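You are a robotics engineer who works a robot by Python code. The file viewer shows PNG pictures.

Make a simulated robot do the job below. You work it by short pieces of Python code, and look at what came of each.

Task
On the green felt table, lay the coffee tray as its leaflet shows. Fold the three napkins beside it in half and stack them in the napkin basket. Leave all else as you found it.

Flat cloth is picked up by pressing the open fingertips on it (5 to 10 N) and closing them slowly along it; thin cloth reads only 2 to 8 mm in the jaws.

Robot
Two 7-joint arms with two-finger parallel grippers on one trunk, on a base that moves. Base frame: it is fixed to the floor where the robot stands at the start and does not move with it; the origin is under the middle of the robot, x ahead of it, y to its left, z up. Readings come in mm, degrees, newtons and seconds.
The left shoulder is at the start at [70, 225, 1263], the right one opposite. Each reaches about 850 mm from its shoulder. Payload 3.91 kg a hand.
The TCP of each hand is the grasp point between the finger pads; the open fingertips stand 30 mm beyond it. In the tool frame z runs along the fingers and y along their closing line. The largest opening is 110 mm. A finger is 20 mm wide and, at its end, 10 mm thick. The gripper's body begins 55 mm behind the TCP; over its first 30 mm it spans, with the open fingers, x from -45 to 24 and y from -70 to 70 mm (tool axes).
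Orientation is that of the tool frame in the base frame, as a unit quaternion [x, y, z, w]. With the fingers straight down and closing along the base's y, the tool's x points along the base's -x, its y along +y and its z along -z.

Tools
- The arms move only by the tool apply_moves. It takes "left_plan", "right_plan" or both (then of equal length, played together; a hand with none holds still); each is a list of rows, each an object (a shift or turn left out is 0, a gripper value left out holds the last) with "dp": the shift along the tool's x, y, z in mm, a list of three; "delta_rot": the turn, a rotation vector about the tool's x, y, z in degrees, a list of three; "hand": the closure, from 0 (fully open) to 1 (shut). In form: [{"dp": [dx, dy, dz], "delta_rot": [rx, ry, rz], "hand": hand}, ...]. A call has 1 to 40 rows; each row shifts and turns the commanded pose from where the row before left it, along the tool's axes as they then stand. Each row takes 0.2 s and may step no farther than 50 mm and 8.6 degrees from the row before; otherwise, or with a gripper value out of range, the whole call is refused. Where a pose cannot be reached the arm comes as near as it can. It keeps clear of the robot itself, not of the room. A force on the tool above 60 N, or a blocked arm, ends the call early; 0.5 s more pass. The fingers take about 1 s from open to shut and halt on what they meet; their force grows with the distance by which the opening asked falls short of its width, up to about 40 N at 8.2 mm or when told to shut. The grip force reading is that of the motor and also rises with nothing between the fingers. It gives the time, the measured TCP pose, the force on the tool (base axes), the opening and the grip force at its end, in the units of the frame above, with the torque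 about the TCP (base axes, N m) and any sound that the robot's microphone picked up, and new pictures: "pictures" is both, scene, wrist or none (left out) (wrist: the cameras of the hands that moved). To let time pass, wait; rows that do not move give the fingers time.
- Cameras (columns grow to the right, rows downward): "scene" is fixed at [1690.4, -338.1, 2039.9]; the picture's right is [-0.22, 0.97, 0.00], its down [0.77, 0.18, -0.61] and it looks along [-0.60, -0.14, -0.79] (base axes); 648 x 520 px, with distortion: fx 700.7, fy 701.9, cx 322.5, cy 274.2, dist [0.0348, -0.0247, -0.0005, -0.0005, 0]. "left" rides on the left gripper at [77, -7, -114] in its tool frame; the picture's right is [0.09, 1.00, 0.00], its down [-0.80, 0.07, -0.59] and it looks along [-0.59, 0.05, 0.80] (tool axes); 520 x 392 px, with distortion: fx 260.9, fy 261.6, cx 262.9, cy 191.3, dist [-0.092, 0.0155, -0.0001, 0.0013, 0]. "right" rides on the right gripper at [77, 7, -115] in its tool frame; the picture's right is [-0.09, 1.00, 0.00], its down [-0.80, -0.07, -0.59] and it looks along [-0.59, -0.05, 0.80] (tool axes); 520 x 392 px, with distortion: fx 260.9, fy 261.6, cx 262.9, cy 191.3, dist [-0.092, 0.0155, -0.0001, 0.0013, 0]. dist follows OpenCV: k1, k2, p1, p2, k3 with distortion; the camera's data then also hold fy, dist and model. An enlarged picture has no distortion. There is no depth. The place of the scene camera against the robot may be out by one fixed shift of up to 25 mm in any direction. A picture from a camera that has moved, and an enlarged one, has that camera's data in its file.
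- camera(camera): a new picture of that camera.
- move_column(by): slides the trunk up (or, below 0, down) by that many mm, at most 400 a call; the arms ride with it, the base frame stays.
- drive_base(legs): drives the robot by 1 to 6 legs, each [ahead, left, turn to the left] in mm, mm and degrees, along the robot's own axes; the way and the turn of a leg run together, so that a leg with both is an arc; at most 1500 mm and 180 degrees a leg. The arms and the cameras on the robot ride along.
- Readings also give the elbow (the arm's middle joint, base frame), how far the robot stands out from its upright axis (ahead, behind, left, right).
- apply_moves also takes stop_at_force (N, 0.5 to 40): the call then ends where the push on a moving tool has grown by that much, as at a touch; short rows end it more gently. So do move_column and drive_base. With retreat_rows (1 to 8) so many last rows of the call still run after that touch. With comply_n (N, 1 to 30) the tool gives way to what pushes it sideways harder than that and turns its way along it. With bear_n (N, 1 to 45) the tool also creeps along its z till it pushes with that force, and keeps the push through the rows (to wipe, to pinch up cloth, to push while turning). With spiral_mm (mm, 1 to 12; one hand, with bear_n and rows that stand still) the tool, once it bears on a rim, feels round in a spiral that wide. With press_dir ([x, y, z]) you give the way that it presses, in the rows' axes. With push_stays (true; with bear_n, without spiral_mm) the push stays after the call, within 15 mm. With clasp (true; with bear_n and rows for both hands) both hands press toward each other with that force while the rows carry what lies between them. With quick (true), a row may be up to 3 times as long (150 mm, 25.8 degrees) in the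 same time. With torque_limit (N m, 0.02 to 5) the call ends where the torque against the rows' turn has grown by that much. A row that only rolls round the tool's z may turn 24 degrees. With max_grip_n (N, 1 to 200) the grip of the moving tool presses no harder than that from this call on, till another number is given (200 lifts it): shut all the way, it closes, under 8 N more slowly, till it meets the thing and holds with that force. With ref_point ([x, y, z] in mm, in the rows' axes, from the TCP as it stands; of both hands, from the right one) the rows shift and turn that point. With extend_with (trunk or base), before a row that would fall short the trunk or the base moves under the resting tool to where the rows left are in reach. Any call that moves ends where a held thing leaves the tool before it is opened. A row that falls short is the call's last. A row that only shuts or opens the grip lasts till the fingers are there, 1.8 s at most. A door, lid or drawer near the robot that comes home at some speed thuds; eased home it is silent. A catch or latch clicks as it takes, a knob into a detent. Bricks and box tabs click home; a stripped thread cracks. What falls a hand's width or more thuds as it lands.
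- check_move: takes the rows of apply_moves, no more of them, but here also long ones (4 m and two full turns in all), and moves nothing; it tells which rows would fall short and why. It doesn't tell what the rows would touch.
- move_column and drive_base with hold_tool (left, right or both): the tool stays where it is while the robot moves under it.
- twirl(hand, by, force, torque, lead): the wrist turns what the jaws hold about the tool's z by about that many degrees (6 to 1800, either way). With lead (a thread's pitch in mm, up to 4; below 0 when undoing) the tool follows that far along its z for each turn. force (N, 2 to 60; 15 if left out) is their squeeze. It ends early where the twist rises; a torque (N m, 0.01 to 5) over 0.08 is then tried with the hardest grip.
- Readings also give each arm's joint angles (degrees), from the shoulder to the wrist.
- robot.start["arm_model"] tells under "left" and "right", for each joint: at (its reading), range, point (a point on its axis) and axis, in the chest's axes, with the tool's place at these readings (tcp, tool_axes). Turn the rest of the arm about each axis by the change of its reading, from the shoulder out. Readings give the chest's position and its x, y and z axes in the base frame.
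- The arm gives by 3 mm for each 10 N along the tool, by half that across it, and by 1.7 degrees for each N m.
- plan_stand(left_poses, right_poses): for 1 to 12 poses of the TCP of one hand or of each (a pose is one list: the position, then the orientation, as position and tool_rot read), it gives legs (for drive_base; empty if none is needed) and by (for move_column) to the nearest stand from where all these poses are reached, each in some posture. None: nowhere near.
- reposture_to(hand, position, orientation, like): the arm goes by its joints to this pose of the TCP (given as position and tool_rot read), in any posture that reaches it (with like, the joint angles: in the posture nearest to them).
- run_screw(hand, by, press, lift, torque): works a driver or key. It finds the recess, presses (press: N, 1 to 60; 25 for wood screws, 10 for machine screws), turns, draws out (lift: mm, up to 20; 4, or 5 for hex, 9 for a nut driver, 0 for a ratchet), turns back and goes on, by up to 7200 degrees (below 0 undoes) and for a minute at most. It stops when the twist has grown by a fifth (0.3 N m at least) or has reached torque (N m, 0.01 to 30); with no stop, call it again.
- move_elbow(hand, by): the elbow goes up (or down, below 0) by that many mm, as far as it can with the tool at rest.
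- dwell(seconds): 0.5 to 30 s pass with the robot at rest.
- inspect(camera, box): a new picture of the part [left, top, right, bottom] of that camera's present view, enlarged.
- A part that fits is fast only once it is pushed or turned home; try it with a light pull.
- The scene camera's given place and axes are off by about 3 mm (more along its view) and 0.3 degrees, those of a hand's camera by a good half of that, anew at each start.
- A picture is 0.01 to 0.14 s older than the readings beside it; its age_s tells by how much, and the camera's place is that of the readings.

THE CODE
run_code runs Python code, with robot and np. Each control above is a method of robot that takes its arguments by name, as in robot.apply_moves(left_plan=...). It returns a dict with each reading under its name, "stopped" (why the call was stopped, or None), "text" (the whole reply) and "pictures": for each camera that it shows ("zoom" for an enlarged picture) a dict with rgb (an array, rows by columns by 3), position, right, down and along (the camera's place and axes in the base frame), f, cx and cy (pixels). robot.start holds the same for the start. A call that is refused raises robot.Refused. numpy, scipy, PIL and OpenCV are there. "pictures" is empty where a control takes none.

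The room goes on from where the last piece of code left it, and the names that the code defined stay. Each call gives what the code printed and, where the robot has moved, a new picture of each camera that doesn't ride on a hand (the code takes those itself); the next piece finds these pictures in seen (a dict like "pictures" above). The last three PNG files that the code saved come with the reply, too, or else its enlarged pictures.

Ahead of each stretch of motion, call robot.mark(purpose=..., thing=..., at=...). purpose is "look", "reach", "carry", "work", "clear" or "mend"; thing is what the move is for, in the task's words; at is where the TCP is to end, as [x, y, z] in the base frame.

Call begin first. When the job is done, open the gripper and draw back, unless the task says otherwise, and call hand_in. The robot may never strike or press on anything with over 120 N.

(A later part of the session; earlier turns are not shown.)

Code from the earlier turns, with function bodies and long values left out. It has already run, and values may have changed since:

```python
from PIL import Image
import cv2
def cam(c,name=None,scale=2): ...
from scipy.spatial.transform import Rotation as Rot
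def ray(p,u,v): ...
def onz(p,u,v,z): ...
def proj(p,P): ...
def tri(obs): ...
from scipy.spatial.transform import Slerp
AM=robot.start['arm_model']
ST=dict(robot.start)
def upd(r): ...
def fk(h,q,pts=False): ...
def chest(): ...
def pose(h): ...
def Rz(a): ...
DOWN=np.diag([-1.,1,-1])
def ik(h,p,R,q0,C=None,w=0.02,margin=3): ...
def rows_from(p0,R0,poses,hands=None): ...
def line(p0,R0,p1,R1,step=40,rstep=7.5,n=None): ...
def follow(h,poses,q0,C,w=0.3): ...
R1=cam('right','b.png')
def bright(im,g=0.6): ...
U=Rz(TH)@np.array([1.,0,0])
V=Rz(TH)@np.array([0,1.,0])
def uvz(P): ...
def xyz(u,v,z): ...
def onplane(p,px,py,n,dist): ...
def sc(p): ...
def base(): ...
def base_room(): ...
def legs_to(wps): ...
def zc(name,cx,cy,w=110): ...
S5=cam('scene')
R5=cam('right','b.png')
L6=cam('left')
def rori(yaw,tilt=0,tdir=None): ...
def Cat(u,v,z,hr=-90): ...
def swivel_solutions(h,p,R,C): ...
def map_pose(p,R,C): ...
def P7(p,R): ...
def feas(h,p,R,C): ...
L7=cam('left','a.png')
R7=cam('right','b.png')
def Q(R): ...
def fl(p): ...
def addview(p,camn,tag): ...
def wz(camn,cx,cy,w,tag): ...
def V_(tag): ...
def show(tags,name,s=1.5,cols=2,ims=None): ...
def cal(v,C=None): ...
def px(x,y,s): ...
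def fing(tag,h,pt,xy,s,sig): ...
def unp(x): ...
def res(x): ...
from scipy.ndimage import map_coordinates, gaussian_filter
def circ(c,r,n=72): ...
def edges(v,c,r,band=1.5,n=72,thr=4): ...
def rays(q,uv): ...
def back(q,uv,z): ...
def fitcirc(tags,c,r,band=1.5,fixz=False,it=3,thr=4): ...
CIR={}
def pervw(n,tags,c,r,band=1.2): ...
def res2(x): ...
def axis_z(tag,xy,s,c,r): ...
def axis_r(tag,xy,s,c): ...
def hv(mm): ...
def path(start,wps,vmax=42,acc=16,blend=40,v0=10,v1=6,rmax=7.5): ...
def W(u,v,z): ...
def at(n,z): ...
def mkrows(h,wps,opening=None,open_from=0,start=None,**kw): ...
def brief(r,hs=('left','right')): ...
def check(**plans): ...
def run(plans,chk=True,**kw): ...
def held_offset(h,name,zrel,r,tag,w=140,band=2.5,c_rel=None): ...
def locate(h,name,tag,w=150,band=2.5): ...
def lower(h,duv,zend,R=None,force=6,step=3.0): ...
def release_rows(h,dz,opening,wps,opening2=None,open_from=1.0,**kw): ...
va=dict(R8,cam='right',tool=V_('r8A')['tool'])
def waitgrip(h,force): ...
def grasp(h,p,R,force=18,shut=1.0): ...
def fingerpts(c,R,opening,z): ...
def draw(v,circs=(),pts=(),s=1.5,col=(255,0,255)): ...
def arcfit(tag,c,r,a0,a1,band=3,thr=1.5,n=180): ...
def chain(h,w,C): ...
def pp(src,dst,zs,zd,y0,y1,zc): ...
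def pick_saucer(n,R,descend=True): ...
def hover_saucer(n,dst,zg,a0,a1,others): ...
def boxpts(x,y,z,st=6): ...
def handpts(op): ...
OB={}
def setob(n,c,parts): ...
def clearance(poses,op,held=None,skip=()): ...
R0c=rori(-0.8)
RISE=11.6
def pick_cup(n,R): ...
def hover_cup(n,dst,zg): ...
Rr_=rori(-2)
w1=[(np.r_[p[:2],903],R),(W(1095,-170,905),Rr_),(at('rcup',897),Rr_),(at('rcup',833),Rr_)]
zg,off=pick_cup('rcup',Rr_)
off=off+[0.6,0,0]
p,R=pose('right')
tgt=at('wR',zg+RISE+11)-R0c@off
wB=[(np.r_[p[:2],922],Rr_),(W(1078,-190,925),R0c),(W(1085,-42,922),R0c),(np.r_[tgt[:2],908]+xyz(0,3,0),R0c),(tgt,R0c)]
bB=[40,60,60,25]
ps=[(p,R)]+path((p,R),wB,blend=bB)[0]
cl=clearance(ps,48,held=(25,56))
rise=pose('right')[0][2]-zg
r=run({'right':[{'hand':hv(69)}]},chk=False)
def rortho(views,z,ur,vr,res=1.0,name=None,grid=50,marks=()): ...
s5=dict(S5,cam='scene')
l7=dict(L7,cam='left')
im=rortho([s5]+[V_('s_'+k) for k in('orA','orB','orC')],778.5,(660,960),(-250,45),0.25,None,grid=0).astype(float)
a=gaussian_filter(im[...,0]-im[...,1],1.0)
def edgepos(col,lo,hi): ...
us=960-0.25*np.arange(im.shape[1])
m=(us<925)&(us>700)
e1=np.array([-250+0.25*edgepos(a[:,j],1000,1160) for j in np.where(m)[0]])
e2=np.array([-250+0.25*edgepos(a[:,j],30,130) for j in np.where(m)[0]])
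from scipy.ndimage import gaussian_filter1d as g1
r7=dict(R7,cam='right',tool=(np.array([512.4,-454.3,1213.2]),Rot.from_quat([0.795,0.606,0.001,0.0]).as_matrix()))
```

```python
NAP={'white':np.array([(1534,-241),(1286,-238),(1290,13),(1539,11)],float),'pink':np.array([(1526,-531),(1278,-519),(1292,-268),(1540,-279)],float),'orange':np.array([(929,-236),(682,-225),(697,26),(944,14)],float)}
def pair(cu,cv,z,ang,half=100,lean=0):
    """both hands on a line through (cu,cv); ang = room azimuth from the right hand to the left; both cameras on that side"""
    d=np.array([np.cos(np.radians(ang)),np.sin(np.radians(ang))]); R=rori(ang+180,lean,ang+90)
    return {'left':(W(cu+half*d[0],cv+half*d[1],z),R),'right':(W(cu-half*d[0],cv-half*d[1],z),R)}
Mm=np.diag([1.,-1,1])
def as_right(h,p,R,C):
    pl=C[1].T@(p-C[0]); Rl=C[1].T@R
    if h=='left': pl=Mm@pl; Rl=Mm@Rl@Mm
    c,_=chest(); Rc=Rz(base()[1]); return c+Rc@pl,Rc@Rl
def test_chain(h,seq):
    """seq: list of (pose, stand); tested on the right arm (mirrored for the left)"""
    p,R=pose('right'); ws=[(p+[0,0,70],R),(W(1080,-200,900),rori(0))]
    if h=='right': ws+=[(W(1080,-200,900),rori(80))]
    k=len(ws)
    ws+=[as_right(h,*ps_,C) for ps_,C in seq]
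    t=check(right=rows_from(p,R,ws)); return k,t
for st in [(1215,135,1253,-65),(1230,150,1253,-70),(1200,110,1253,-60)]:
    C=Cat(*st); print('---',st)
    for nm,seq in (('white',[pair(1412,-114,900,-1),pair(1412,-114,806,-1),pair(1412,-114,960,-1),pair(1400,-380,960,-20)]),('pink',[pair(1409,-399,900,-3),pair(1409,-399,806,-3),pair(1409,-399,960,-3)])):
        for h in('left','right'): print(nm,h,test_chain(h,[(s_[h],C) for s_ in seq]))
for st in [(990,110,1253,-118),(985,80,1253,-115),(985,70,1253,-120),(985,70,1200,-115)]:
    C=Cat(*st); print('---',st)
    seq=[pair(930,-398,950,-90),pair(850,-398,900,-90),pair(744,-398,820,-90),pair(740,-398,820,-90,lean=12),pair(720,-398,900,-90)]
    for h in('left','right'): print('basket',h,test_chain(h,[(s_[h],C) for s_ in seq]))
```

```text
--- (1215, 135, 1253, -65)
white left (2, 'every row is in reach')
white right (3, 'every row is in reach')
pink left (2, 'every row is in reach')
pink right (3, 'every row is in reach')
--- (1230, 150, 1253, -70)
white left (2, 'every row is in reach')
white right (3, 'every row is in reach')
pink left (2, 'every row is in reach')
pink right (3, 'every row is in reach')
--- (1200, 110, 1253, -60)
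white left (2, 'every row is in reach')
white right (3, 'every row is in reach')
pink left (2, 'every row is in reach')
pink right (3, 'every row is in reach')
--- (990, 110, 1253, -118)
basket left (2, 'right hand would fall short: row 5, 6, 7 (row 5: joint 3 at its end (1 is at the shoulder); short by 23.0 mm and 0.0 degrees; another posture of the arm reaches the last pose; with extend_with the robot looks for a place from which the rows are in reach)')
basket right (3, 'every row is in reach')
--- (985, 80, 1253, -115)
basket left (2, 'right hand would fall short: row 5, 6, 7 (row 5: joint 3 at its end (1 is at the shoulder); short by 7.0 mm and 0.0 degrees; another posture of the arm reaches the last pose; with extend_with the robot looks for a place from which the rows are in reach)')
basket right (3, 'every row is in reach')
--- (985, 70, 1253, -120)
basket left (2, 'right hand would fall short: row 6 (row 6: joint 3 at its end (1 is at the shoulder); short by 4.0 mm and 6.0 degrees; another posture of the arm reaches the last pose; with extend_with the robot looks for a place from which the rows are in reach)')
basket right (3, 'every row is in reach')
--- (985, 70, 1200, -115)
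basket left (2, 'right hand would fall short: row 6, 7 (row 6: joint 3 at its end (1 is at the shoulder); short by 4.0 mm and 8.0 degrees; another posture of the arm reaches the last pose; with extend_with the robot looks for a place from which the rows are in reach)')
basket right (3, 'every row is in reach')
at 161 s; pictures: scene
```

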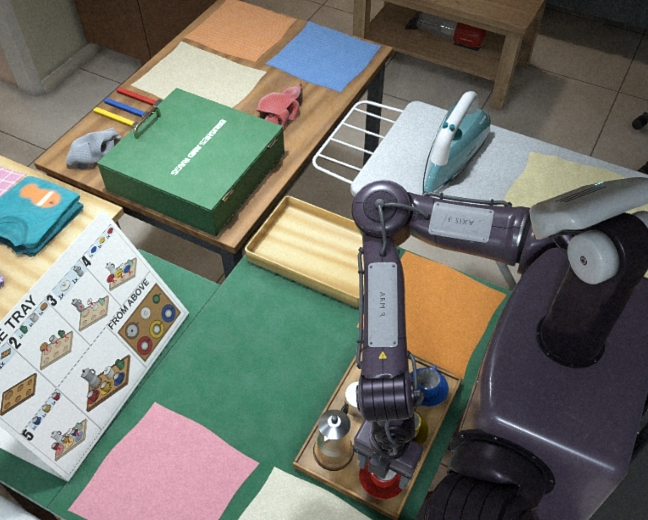

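```python
Image.fromarray(cv2.resize(bright(S5['rgb'][410:465,430:485]),None,fx=14,fy=14,interpolation=cv2.INTER_CUBIC)).save('a.png')
Image.fromarray(cv2.resize(bright(R5['rgb'][60:110,455:520]),None,fx=12,fy=12,interpolation=cv2.INTER_CUBIC)).save('b.png')
Image.fromarray(cv2.resize(bright(L6['rgb'][65:115,135:190]),None,fx=12,fy=12,interpolation=cv2.INTER_CUBIC)).save('c.png')
def pair(cu,cv,z,ang,lean=0,hl=83,hr=105):
    d=np.array([np.cos(np.radians(ang)),np.sin(np.radians(ang))]); R=rori(ang+180,lean,ang+90)
    return {'left':(W(cu+hl*d[0],cv+hl*d[1],z),R),'right':(W(cu-hr*d[0],cv-hr*d[1],z),R)}
for st in [(1015,80,1253,-122),(1015,80,1220,-122),(1015,60,1230,-118),(1010,100,1220,-126)]:
    C=Cat(*st); print('---',st)
    seq=[pair(930,-390,950,-90),pair(850,-390,900,-90),pair(750,-390,820,-90),pair(745,-390,820,-90,lean=12),pair(725,-390,880,-90,lean=5)]
    for h in('left','right'): print('basket',h,test_chain(h,[(s_[h],C) for s_ in seq]))
```

```text
--- (1015, 80, 1253, -122)
basket left (2, 'right hand would fall short: row 6, 7 (row 6: joint 3 at its end (1 is at the shoulder); short by 3.0 mm and 6.0 degrees; another posture of the arm reaches the last pose; with extend_with the robot looks for a place from which the rows are in reach)')
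basket right (3, 'every row is in reach')
--- (1015, 80, 1220, -122)
basket left (2, 'right hand would fall short: row 6, 7 (row 6: joint 3 at its end (1 is at the shoulder); short by 2.0 mm and 5.0 degrees; another posture of the arm reaches the last pose; with extend_with the robot looks for a place from which the rows are in reach)')
basket right (3, 'every row is in reach')
--- (1015, 60, 1230, -118)
basket left (2, 'right hand would fall short: row 6, 7 (row 6: joint 3 at its end (1 is at the shoulder); short by 3.0 mm and 6.0 degrees; another posture of the arm reaches the last pose; with extend_with the robot looks for a place from which the rows are in reach)')
basket right (3, 'every row is in reach')
--- (1010, 100, 1220, -126)
basket left (2, 'every row is in reach')
basket right (3, 'every row is in reach')
at 161 s; pictures: scene, a.png, b.png, c.png
```

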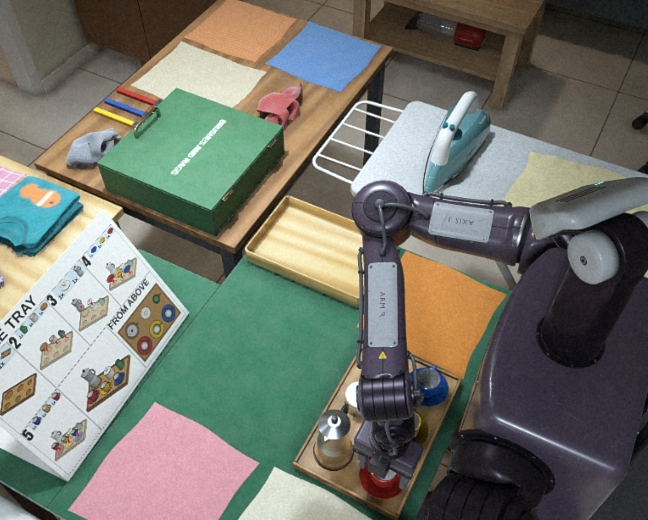

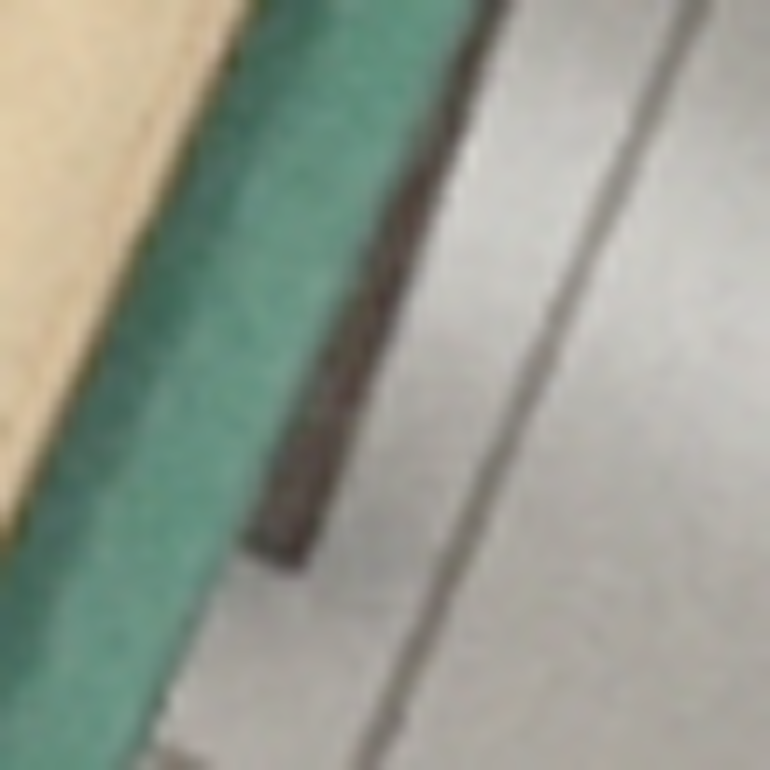

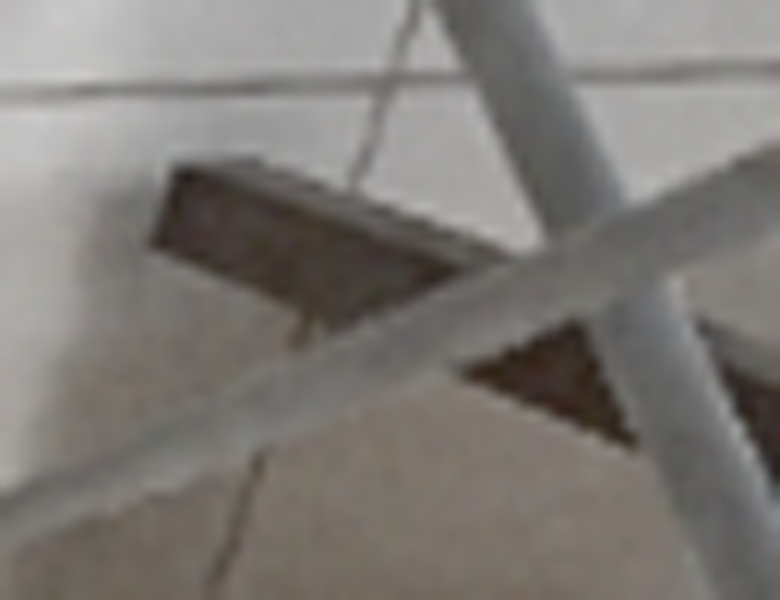

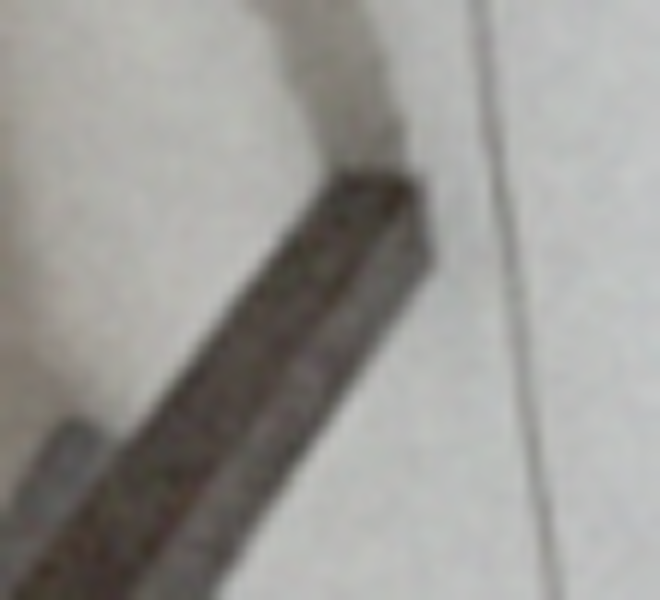

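```python
a_,b_=px(300,573,14); print('right leg inner front corner',uvz(onz(cal(s5),430+a_,410+b_,0)))
a_,b_=px(250,160,12); print(' by R5',uvz(onz(R5,455+a_,60+b_,0)))
a_,b_=px(420,178,12); print('left leg inner front corner',uvz(onz(L6,135+a_,65+b_,0)))
```

```text
right leg inner front corner [729.48  25.34   0.  ]
 by R5 [711.32  22.17   0.  ]
left leg inner front corner [1493.56   15.03    0.  ]
at 161 s; pictures: none, as the robot has not moved
```

```python
p,R=pose('right')
robot.mark(purpose='clear',thing='red cup',at=fl(p+xyz(15,5,75)))
r=run({'right':mkrows('right',[(p+[0,0,45],R),(p+xyz(15,5,75),R)],blend=15)})
legs=legs_to([(1205,135,-65)]); print(legs)
PW=pair(1412,-114,880,-0.8)
robot.mark(purpose='reach',thing='white napkin',at=fl(PW['right'][0]))
r=upd(robot.drive_base(legs=legs)); brief(r); print(base_room())
v=addview(cam('right','a.png'),'right','r6_full')
v=wz('scene',380,430,210,'s_tray_done'); Image.fromarray(v['rgb']).resize((1296,1040),Image.LANCZOS).save('b.png')
q,e=ik('left',*PW['left'],[88,20,-120,110,-66,-10,100],w=0.1); print(q,e)
q0=np.array(ST['left_joint angles']); c,Rc_=chest()
for t in np.linspace(0,1,9):
    tcp,Rt,P=fk('left',q0+(q-q0)*t,True); print(uvz(c+Rc_@tcp).round(),uvz(c+Rc_@P[3]).round(),uvz(Rc_@Rt[:,2]).round(2))
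```

```text
right uvz [1231.55  -40.43  921.1 ] yaw -0.9 tilt 0.1 open 68.8 grip 0.1 F [-1.3, -0.9, 0.8] q [98.1, -6.3, -107.5, 118.4, -70.0, -1.7, 124.3] elbow [ 998. -173. 1285.]
t 162.1 stopped: None []
[[64.07091600641678, 20.396925000107505, 24.799999999999997]]
left uvz [1642.3    55.57  886.3 ] yaw 5.4 tilt 0.4 open 35.6 grip 0.0 F [-0.5, -0.7, 3.0] q [-27.2, -3.9, 25.1, 136.0, 21.7, -111.0, 26.1] elbow [1374.  270.  974.]
right uvz [1355.9   -51.55  921.  ] yaw 23.6 tilt 0.2 open 68.8 grip 0.1 F [-1.0, -1.4, 2.3] q [98.0, -6.4, -107.5, 118.2, -70.0, -1.7, 124.2] elbow [1198. -268. 1284.]
t 163.9 stopped: None []
(array([1199.25,  132.39]), -65.3)
[ 100.91   39.57 -125.74  122.77  -61.34   -7.71   53.04] 0.28513947618566216
[1643.   59.  887.] [1377.  272.  973.] [ 0.  0. -1.]
[1639. -126.  960.] [1431.  207.  950.] [ 0.23 -0.36 -0.9 ]
[1562. -265. 1077.] [1486.  140.  953.] [ 0.25 -0.74 -0.63]
[1427. -325. 1172.] [1538.   80.  979.] [ 0.03 -0.95 -0.32]
[1288. -315. 1187.] [1586.   32. 1024.] [-0.3  -0.93 -0.2 ]
[1209. -271. 1115.] [1627.    1. 1083.] [-0.55 -0.76 -0.34]
[1231. -224. 1001.] [1660.  -10. 1151.] [-0.54 -0.54 -0.65]
[1343. -177.  910.] [1685.   -2. 1220.] [-0.3  -0.29 -0.91]
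[1495. -115.  880.] [1701.   25. 1283.] [ 0.  0. -1.]
at 164 s; pictures: scene, a.png, b.png
```

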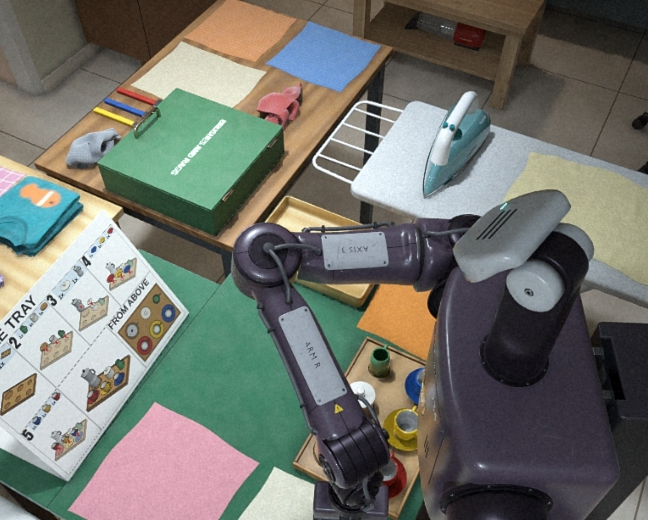

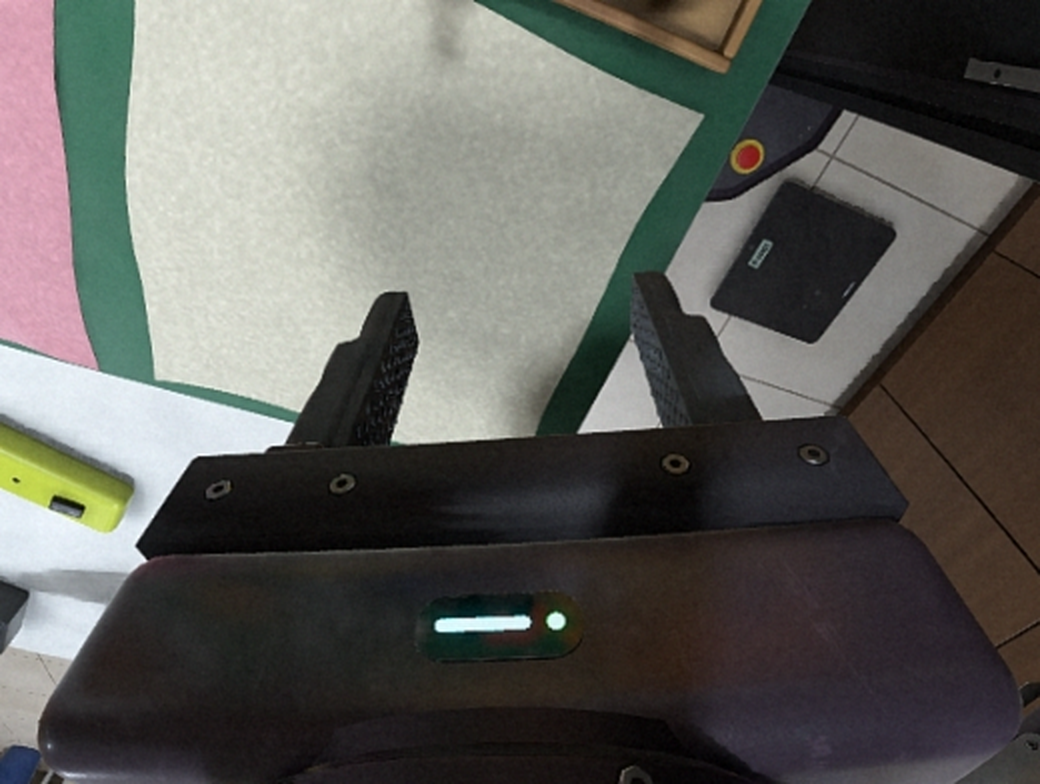

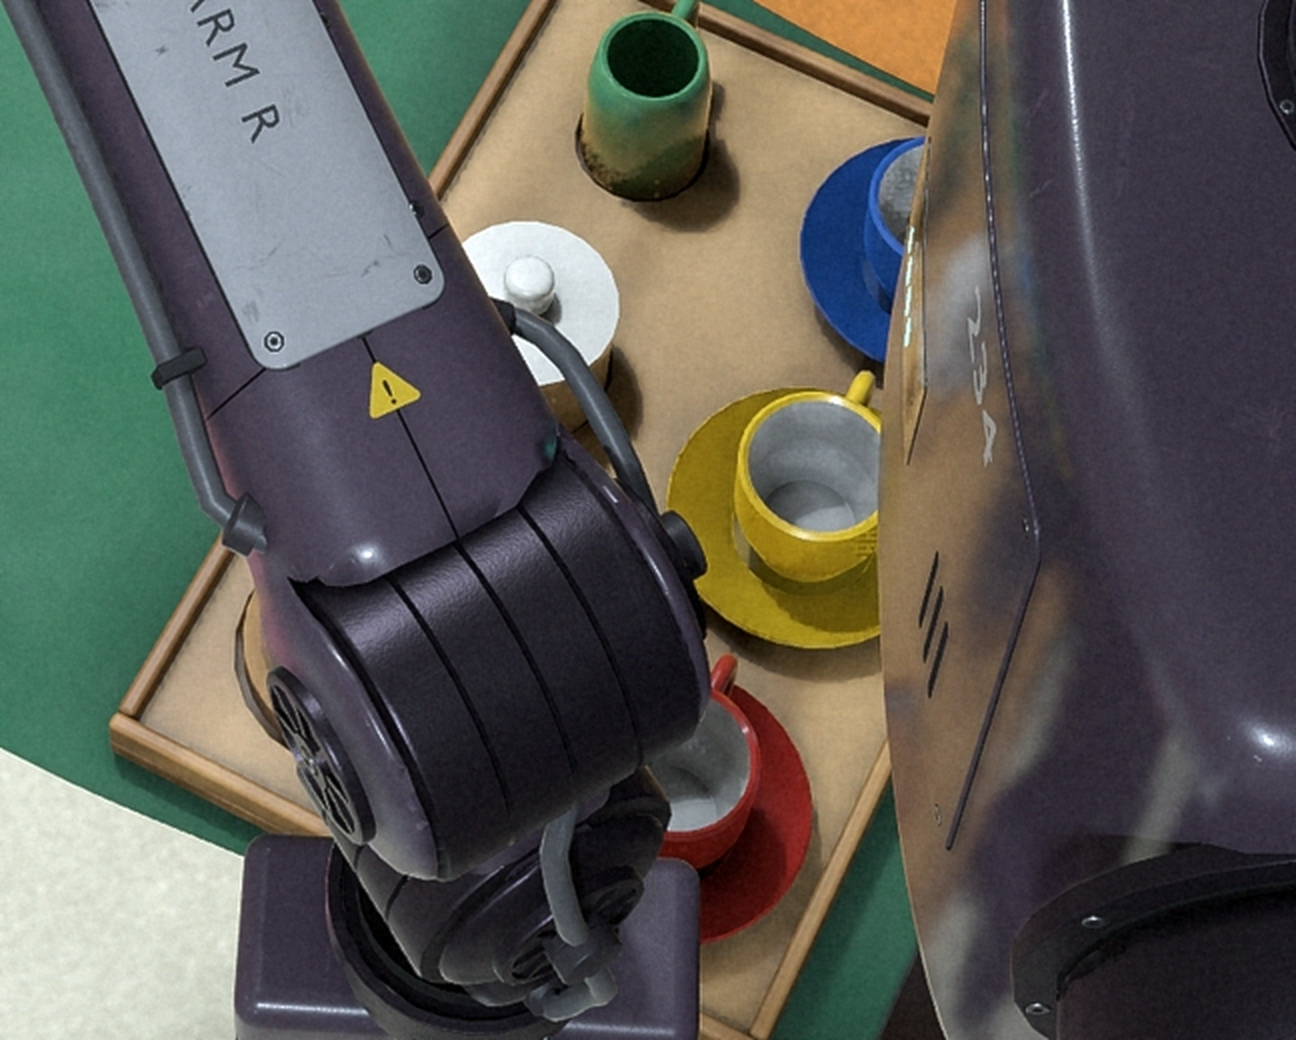

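```python
def swivel(h,p,R,q0,C,step=4,n=80,sgn=1):
    c,Rc_=C; pl=Rc_.T@(p-c); Rl=Rc_.T@R; rg=np.array(AM[h]['range']); q=np.array(q0,float); out=[]; prev=None
    def f(q): t,Rt=fk(h,q); return np.r_[t-pl,200*Rot.from_matrix(Rt@Rl.T).as_rotvec()]
    for k in range(n):
        for it in range(4):
            J=np.stack([(f(q+1e-3*e_)-f(q))/1e-3 for e_ in np.eye(7)],1); q=q-np.linalg.pinv(J)@f(q)
        el=c+Rc_@fk(h,q,True)[2][3]; out.append((q.copy(),uvz(el)))
        if np.any(q<rg[:,0]) or np.any(q>rg[:,1]): break
        nv=np.linalg.svd(J)[2][-1]; nv=nv*(np.sign(nv@prev) if prev is not None else sgn*np.sign(nv[1])); prev=nv; q=q+step*nv
    return out
o=swivel('left',*pose('left'),ST['left_joint angles'],chest())
for q_,e_ in o[::6]+o[-1:]: print(q_.round(),e_.round())
```

```text
[ -27.   -3.   24.  136.   21. -111.   27.] [1380.  273.  973.]
[ -30.    8.   17.  135.   40. -113.   21.] [1425.  307.  982.]
[ -32.   18.   12.  134.   56. -115.   16.] [1469.  327.  995.]
at 164 s; pictures: none, as the robot has not moved
```

```python
C=chest(); p0,R0_=pose('left')
for tgt,Rt in [(W(1520,-100,850),rori(5)),(W(1520,-100,870),rori(5,20,-65)),(W(1540,-100,900),rori(5,25,-20)),(W(1540,-100,900),rori(5,25,-110)),(W(1560,-140,880),rori(5,15,-20)),(W(1560,-140,900),rori(5,30,-65))]:
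    q,e,_=follow('left',line(p0,R0_,tgt,Rt),ST['left_joint angles'],C)
    o=swivel('left',tgt,Rt,q,C,step=5,n=90); print(uvz(tgt),q.round(),round(e,1),len(o))
    for q_,e_ in o[10::12]+o[-1:]: print('    ',q_.round(),e_.round())
```

```text
[1520. -100.  850.] [ -16.    9.  -14.  124.   17. -107.   70.] 0.8 15
     [  -6.   25.  -32.  121.   55. -112.   53.] [1540.  226.  971.]
     [   1.   31.  -40.  120.   70. -115.   47.] [1576.  210.  984.]
[1520. -100.  870.] [-28.  15. -17. 135.  23. -84.  70.] 2.3 17
     [-18.  25. -33. 132.  63. -87.  48.] [1517.  278.  980.]
     [ -8.  31. -43. 130.  85. -91.  36.] [1559.  246.  984.]
[1540. -100.  900.] [ -10.   37.  -30.  134.    4. -103.  106.] 2.4 29
     [   9.   49.  -56.  133.   38. -105.   94.] [1652.  219. 1043.]
     [  40.   52.  -92.  131.   71. -111.   82.] [1696.  145. 1094.]
     [  57.   49. -111.  129.   86. -115.   79.] [1705.  100. 1125.]
[1540. -100.  900.] [-21. -21.   6. 135.  26. -99.  29.] 0.3 16
     [ -17.   -0.   -7.  133.   66. -104.   13.] [1405.  230.  956.]
     [ -14.   12.  -14.  131.   85. -109.    8.] [1470.  237.  958.]
[1560. -140.  880.] [  -7.   21.  -21.  123.   13. -104.   83.] 1.0 20
     [   6.   34.  -41.  121.   51. -108.   65.] [1597.  197.  995.]
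     [  24.   42.  -65.  117.   80. -115.   53.] [1652.  150. 1037.]
[1560. -140.  900.] [-24.   7. -12. 134.  26. -79.  57.] 1.6 18
     [-17.   8. -21. 131.  63. -79.  27.] [1440.  244.  958.]
     [-11.   3. -22. 129.  86. -78.   2.] [1427.  208.  951.]
at 164 s; pictures: none, as the robot has not moved
```

```python
l9=V_('l9')
print('tape top',uvz(tri([(cal(l7),*px(502,266,2)),(cal(l9),*px(492,415,2))])[0]))
print('white table corner',uvz(tri([(cal(l7),*px(666,150,2)),(cal(V_('r6_full')),*px(0,0,2))])[0]) if False else uvz(onz(cal(l7),*px(666,150,2),760)))
print('yellow hole',uvz(tri([(cal(l7),*px(247,269,2)),(cal(l9),*px(150,408,2))])[0]))
print('purple',[uvz(onz(L6,*px(25,560,2),z)) for z in (780,820,860)])
vL=addview(cam('left','a.png'),'left','l10')
for tgt in (W(1600,-20,1000),W(1580,-40,1020)):
    Rt=rori(179.2); q,e=ik('left',tgt,Rt,[101,40,-125,122,-61,-7,53],w=0.1); print(q,e)
    q0=np.array(ST['left_joint angles']); c,Rc_=chest()
    for t in np.linspace(0,1,7):
        tcp,Rt_,P=fk('left',q0+(q-q0)*t,True); print('  ',uvz(c+Rc_@tcp).round(),uvz(c+Rc_@P[3]).round())
```

```text
tape top [1663.97 -179.3   773.8 ]
white table corner [1554.57  -56.2   760.  ]
yellow hole [1690.91 -422.93  763.21]
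purple [array([1962.48, -482.66,  780.  ]), array([1868.57, -392.71,  820.  ]), array([1774.65, -302.75,  860.  ])]
[ 143.83   75.85 -144.    139.5   -81.      6.6    32.81] 1.1645549303969198
   [1643.   59.  887.] [1377.  272.  973.]
   [1627. -208. 1072.] [1493.  163.  953.]
   [1448. -301. 1242.] [1599.   72. 1013.]
   [1308. -278. 1207.] [1678.   35. 1124.]
   [1367. -236. 1077.] [1722.   66. 1237.]
   [1525. -150. 1011.] [1733.  146. 1306.]
   [1600.  -21. 1000.] [1727.  232. 1307.]
[ 136.54   70.05 -131.9   139.62  -81.     11.38   39.32] 0.3932079265464333
   [1643.   59.  887.] [1377.  272.  973.]
   [1637. -202. 1067.] [1486.  167.  952.]
   [1464. -301. 1250.] [1588.   76. 1005.]
   [1301. -276. 1237.] [1667.   32. 1108.]
   [1323. -233. 1105.] [1714.   49. 1220.]
   [1475. -161. 1026.] [1731.  117. 1301.]
   [1580.  -40. 1020.] [1728.  203. 1323.]
at 164 s; pictures: a.png
```

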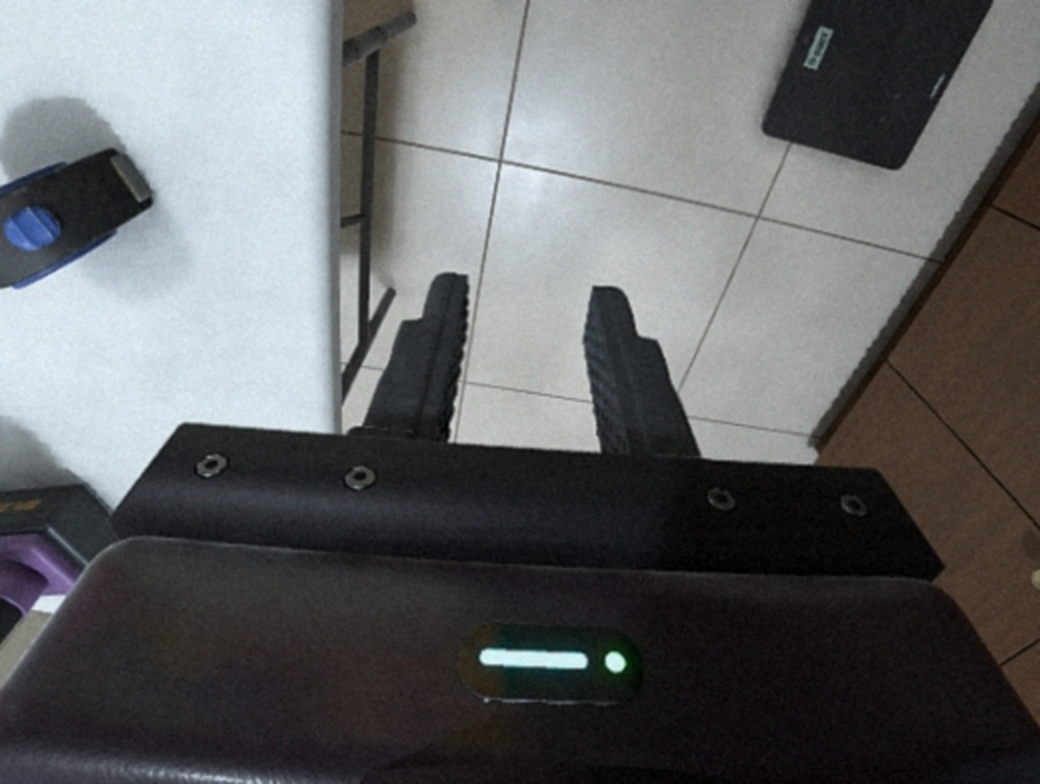

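```python
tgt=W(1560,-125,940); Rt=rori(179.2); q,e=ik('left',tgt,Rt,[105,40,-122,120,-65,0,50],w=0.1); print(q,e)
assert e<1.5
robot.mark(purpose='reach',thing='white napkin',at=fl(PW['left'][0]))
try:
    r=upd(robot.reposture_to(hand='left',position=fl(tgt),orientation=Q(Rt),like=fl(q))); brief(r)
    v=addview(cam('left','a.png'),'left','l11_full')
except robot.Refused as ex: print('refused',ex)
```

```text
[ 110.68   50.97 -124.12  122.19  -68.45    1.71   42.12] 0.06591450842345525
left uvz [1559.99 -125.4   939.6 ] yaw 179.0 tilt 0.2 open 35.6 grip 0.0 F [-0.5, -0.7, 2.5] q [108.5, 53.0, -120.9, 123.4, -70.6, 0.3, 41.8] elbow [1723.   90. 1300.]
right uvz [1357.01  -51.88  920.7 ] yaw 23.6 tilt 0.1 open 68.8 grip 0.0 F [-0.9, -1.6, 0.7] q [98.0, -6.4, -107.3, 118.4, -70.2, -1.8, 124.5] elbow [1198. -268. 1284.]
t 170.0 stopped: None []
at 170 s; pictures: scene, a.png
```

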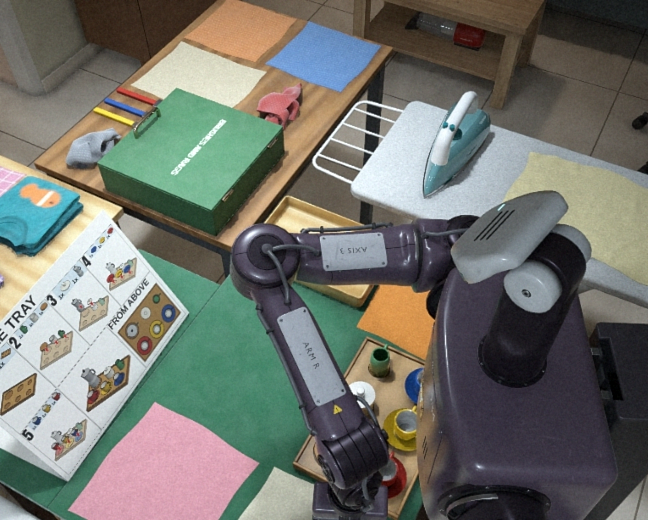

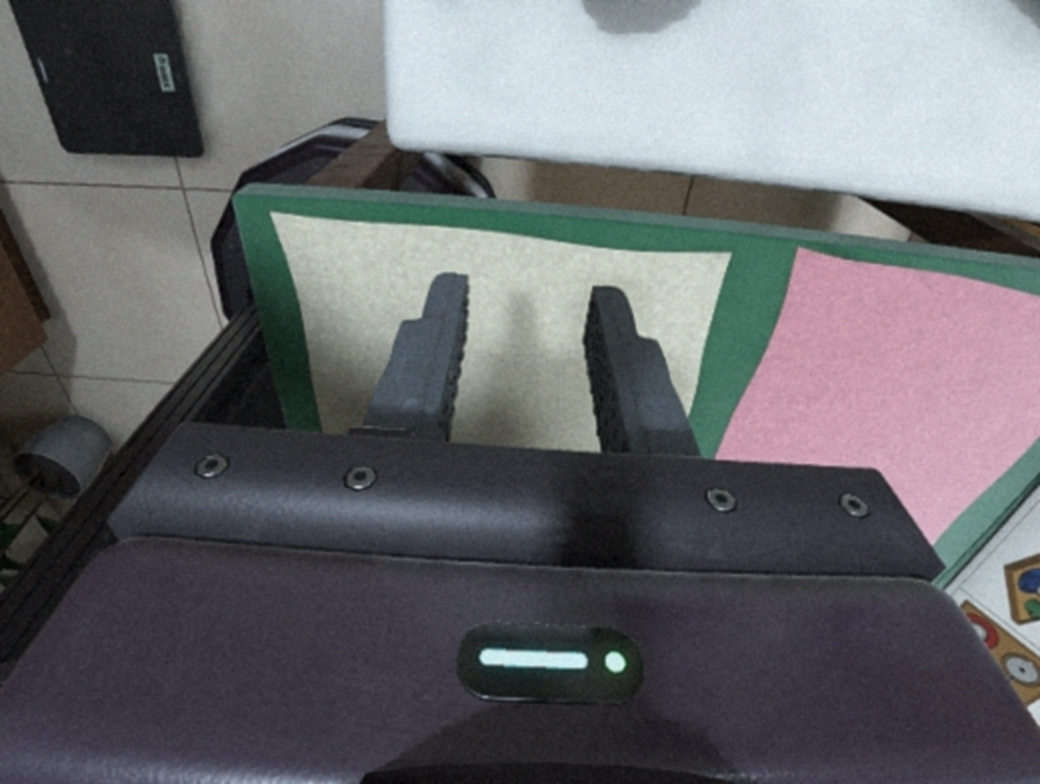

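```python
def pair(cu,cv,z,ang,lean=0,hl=83,hr=105):
    d=np.array([np.cos(np.radians(ang)),np.sin(np.radians(ang))]); R=rori(ang+180,lean,ang-90)
    return {'left':(W(cu+hl*d[0],cv+hl*d[1],z),R),'right':(W(cu-hr*d[0],cv-hr*d[1],z),R)}
print('lean check (fingers should point to +u):',uvz(pair(0,0,0,-90,12)['left'][1][:,2]))
PW=pair(1412,-116.3,830,-1.0)
im=rortho([V_('l11_full'),l7,V_('r6_full')],778.5,(1240,1570),(-280,50),0.5,None,marks=[tuple(uvz(PW[h][0])[:2]) for h in PW])
im2=rortho([V_('l11_full')],778.5,(1240,1570),(-280,50),0.5,None,marks=[tuple(uvz(PW[h][0])[:2]) for h in PW])
show(None,'a.png',s=1,ims=[im,im2])
pr,Rr=pose('right')
wr=[(W(1335,-75,918),rori(100)),(np.r_[PW['right'][0][:2],885],PW['right'][1]),PW['right']]
ps=[(pr,Rr)]+path((pr,Rr),wr,blend=20,rmax=8.3)[0]; print(len(ps),clearance(ps,64))
rr=mkrows('right',wr,opening=60,blend=20,rmax=8.3)
rl=mkrows('left',[(np.r_[PW['left'][0][:2],880],PW['left'][1]),PW['left']],opening=60,blend=30,vmax=20)
rl=[{'dp':[0,0,0]}]*(len(rr)-len(rl))+rl
print(check(left=rl,right=rr))
```

```text
lean check (fingers should point to +u): [-0.21  0.   -0.98]
23 {'pot': 20}
every row is in reach
at 170 s; pictures: scene, a.png
```

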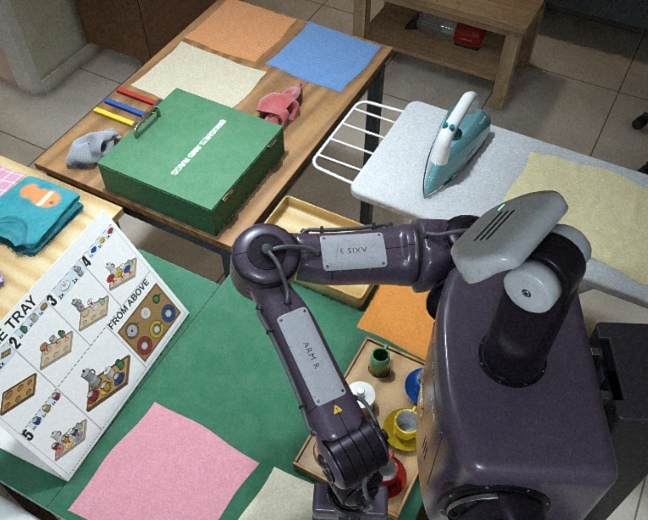

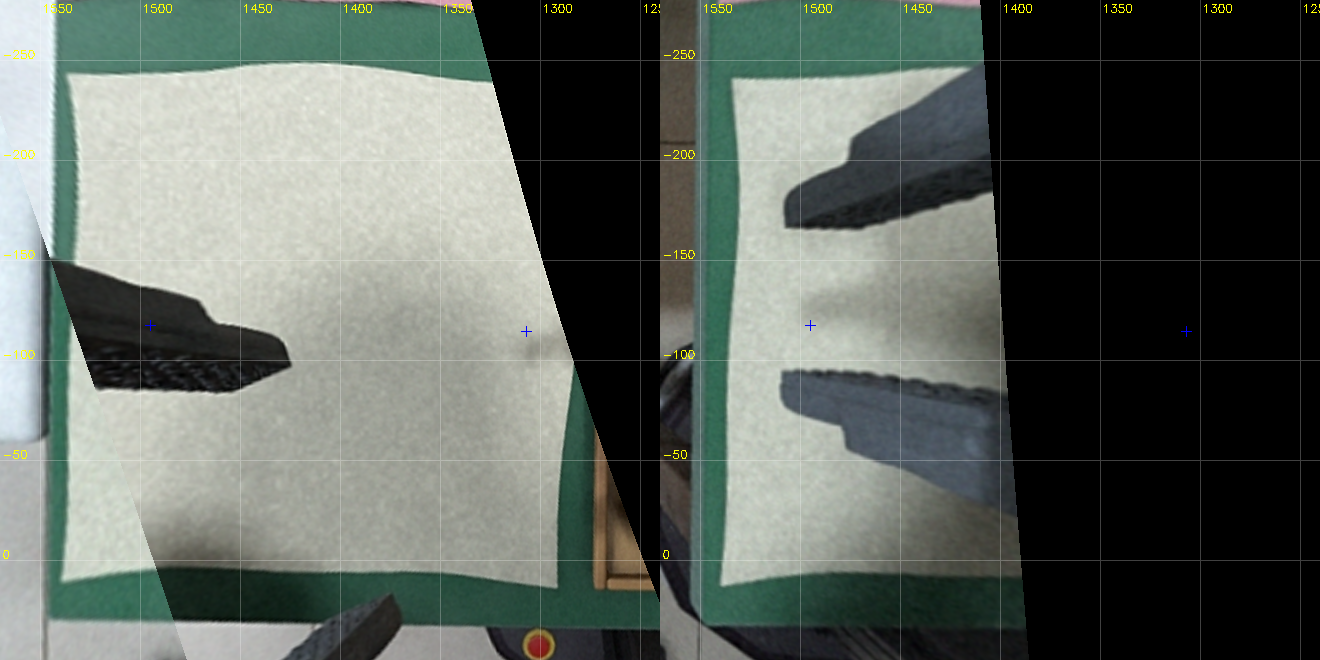

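```python
def pair(cu,cv,z,ang,lean=0,hl=83,hr=105):
    d=np.array([np.cos(np.radians(ang)),np.sin(np.radians(ang))]); R=rori(ang+180,lean,ang+90)
    return {'left':(W(cu+hl*d[0],cv+hl*d[1],z),R),'right':(W(cu-hr*d[0],cv-hr*d[1],z),R)}
PW=pair(1412,-116.5,815,-1.0)
wr=[(W(1338,-75,918),rori(100)),(np.r_[PW['right'][0][:2],885],PW['right'][1]),PW['right']]
rr=mkrows('right',wr,opening=60,blend=20,rmax=8.3)
rl=mkrows('left',[(np.r_[PW['left'][0][:2],880],PW['left'][1]),PW['left']],opening=60,blend=30,vmax=20)
rl=[{'dp':[0,0,0]}]*(len(rr)-len(rl))+rl
robot.mark(purpose='reach',thing='white napkin',at=fl(PW['right'][0]))
r=run({'left':rl,'right':rr})
for h in PW: print(h,uvz(pose(h)[0]-PW[h][0]))
def look2(tag,name='a.png',s=1.4):
    ims=[addview(cam(h),h,tag+h[0])['rgb'] for h in('left','right')]; show(None,name,s=s,ims=ims)
look2('w0')
```

```text
left uvz [1494.68 -117.3   815.1 ] yaw 179.0 tilt 0.5 open 59.8 grip 0.0 F [-0.4, -1.8, 0.1] q [88.9, 38.4, -125.5, 114.9, -56.9, -14.9, 46.5] elbow [1696.   15. 1235.]
right uvz [1307.2  -115.28  815.1 ] yaw 179.1 tilt 0.2 open 60.8 grip 0.0 F [-1.2, -1.2, 0.6] q [96.3, -2.3, -132.3, 115.0, -48.4, -11.0, -43.5] elbow [1178. -284. 1270.]
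t 175.1 stopped: None []
left [-0.31  0.65  0.1 ]
right [ 0.18 -0.61  0.1 ]
at 175 s; pictures: scene, a.png
```

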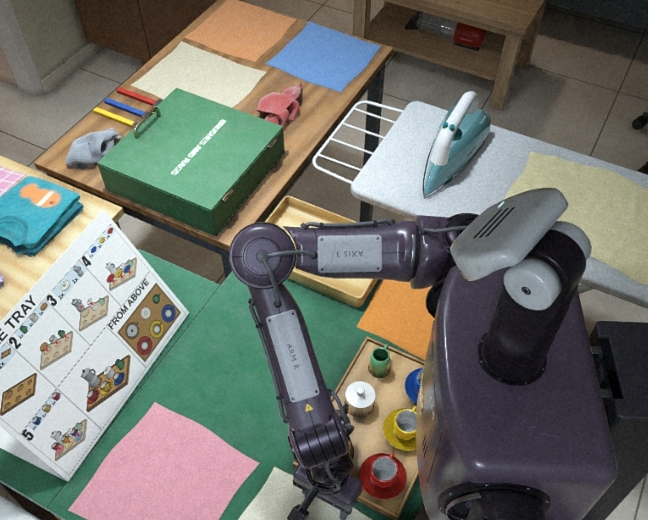

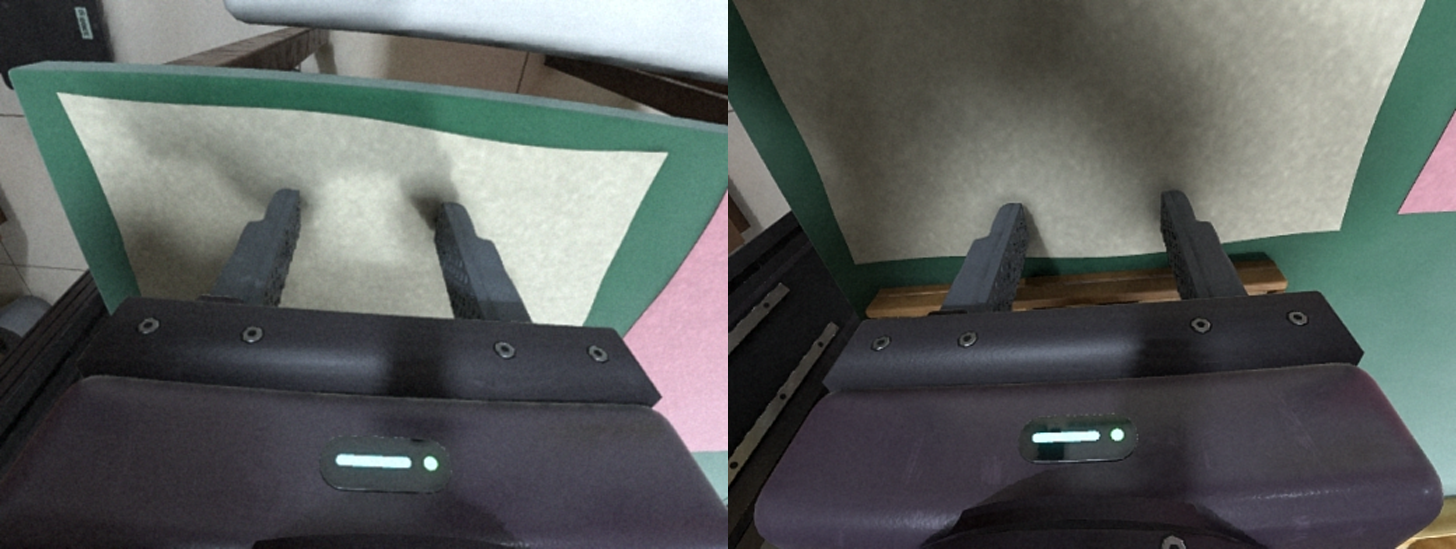

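```python
def pinch(P,force=7,o0=60):
    plans={}
    for h in P:
        p,R=pose(h); rows=rows_from(p,R,[(np.r_[P[h][0][:2],811.0],P[h][1])])+[{'dp':[0,0,0]}]*3
        rows+=[{'hand':hv(o)} for o in np.linspace(o0,15,9)[1:]]+[{'hand':1.0},{'dp':[0,0,0]},{'dp':[0,0,0]}]
        plans[h]=rows
    return run(plans,chk=False,bear_n=force,max_grip_n=200)
robot.mark(purpose='work',thing='white napkin',at=fl(np.r_[PW['right'][0][:2],808]))
r=pinch(PW); look2('w1')
```

```text
left uvz [1494.52 -118.68  811.2 ] yaw 179.0 tilt 0.1 open 1.8 grip 40.1 F [-0.2, -2.7, 7.3] q [88.1, 38.1, -125.3, 114.3, -56.6, -15.8, 46.1] elbow [1696.   14. 1231.]
right uvz [1307.12 -114.98  811.4 ] yaw 179.0 tilt 0.3 open 2.5 grip 14.5 F [0.4, -2.7, 8.2] q [95.6, -2.1, -132.6, 114.5, -47.9, -11.4, -44.1] elbow [1177. -284. 1267.]
t 184.4 stopped: None []
at 184 s; pictures: scene, a.png
```

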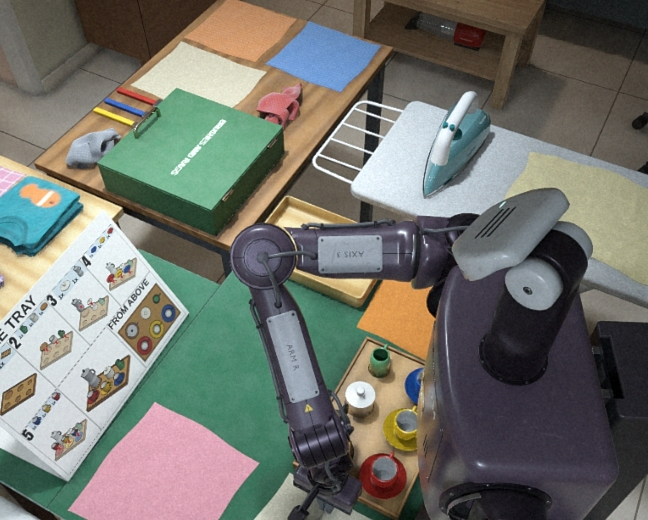

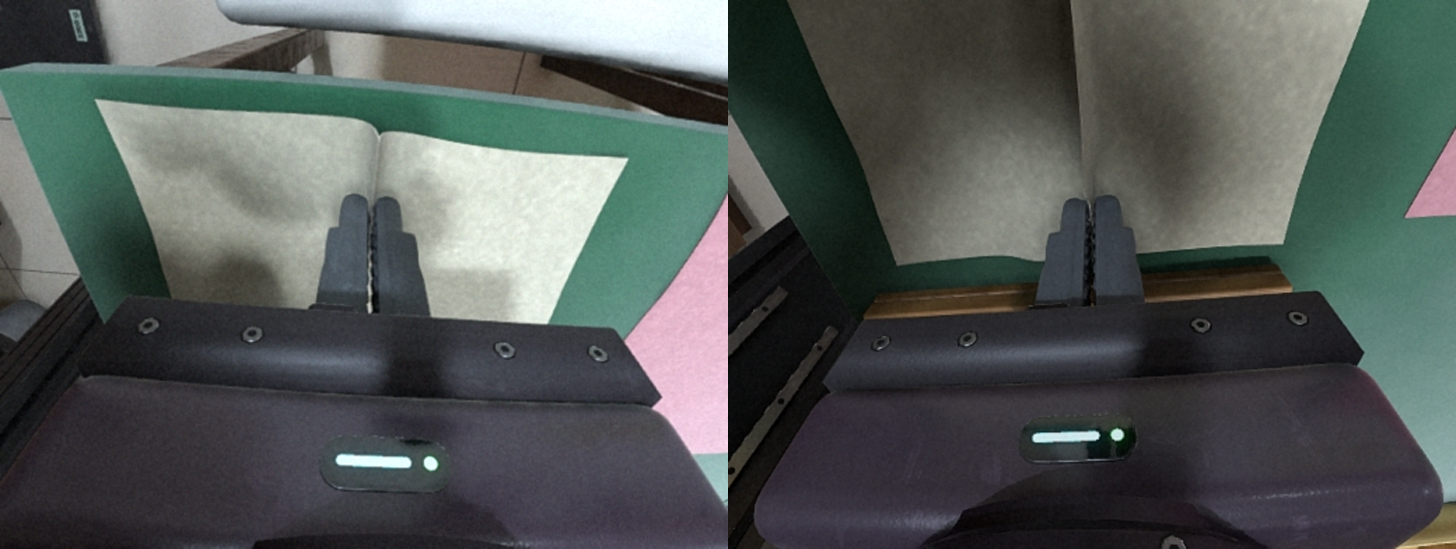

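```python
for tag,h,pts in (('w1l','left',[(95,99),(629,157)]),('w1r','right',[(897-728,265),(1284-728,243)])):
    print(h,uvz(pose(h)[0]),[uvz(onz(cal(V_(tag)),*px(a_,b_,1.4),779.5)) for a_,b_ in pts])
r=upd(robot.dwell(seconds=0.5)); brief(r)
a=wz('left',268,110,120,'w1lz'); b_=wz('right',255,120,160,'w1rz'); show(['w1lz','w1rz'],'a.png',s=1.4)
# plan the lift and the carry to the area behind the tray
def both(seq,blend=30,**kw):
    """seq of pair poses -> rows for both hands with shared timing"""
    hs=('left','right'); st={h:pose(h) for h in hs}
    mid=lambda P:(P['left'][0]+P['right'][0])/2
    def frame(P):
        d=P['left'][0]-P['right'][0]; return mid(P),Rz(np.degrees(np.arctan2(d[1],d[0])))
    F=[frame(st)]+[frame(P) for P in seq]
    ps,tt=path(F[0],F[1:],blend=blend,**kw); allP=[st]+list(seq); out={}; poses={}
    for h in hs:
        loc=[(f[1].T@(P[h][0]-f[0]),f[1].T@P[h][1]) for f,P in zip(F,allP)]
        sl=Slerp(np.arange(len(loc)),Rot.from_matrix(np.array([l[1] for l in loc]))); lp=np.array([l[0] for l in loc])
        poses[h]=[(c+Rf@np.array([np.interp(t,np.arange(len(loc)),lp[:,k]) for k in range(3)]),Rf@sl(min(t,len(loc)-1)).as_matrix()) for (c,Rf),t in zip(ps,tt)]
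        out[h]=rows_from(*st[h],poses[h])
    return out,poses
seq=[pair(1412,-116.5,850,-1,hl=82,hr=104),pair(1412,-116.5,930,-1,hl=82,hr=104)]
pl,ps=both(seq,vmax=25,acc=8); print(len(pl['left']),check(**pl))
```

```text
left [1494.52 -118.68  811.2 ] [array([1538.57,   -8.78,  779.5 ]), array([1530.83, -224.04,  779.5 ])]
right [1307.12 -114.98  811.4 ] [array([1290.6 ,   -8.41,  779.5 ]), array([1283.42, -204.62,  779.5 ])]
left uvz [1494.52 -118.68  811.2 ] yaw 179.0 tilt 0.1 open 1.8 grip 40.2 F [-0.3, -2.8, 7.0] q [88.1, 38.1, -125.3, 114.3, -56.6, -15.8, 46.1] elbow [1696.   14. 1231.]
right uvz [1307.12 -114.98  811.4 ] yaw 179.0 tilt 0.3 open 2.5 grip 14.0 F [0.5, -2.7, 8.3] q [95.6, -2.1, -132.6, 114.5, -47.9, -11.4, -44.1] elbow [1177. -284. 1267.]
t 184.9 stopped: None []
7 every row is in reach
at 185 s; pictures: scene, a.png
```

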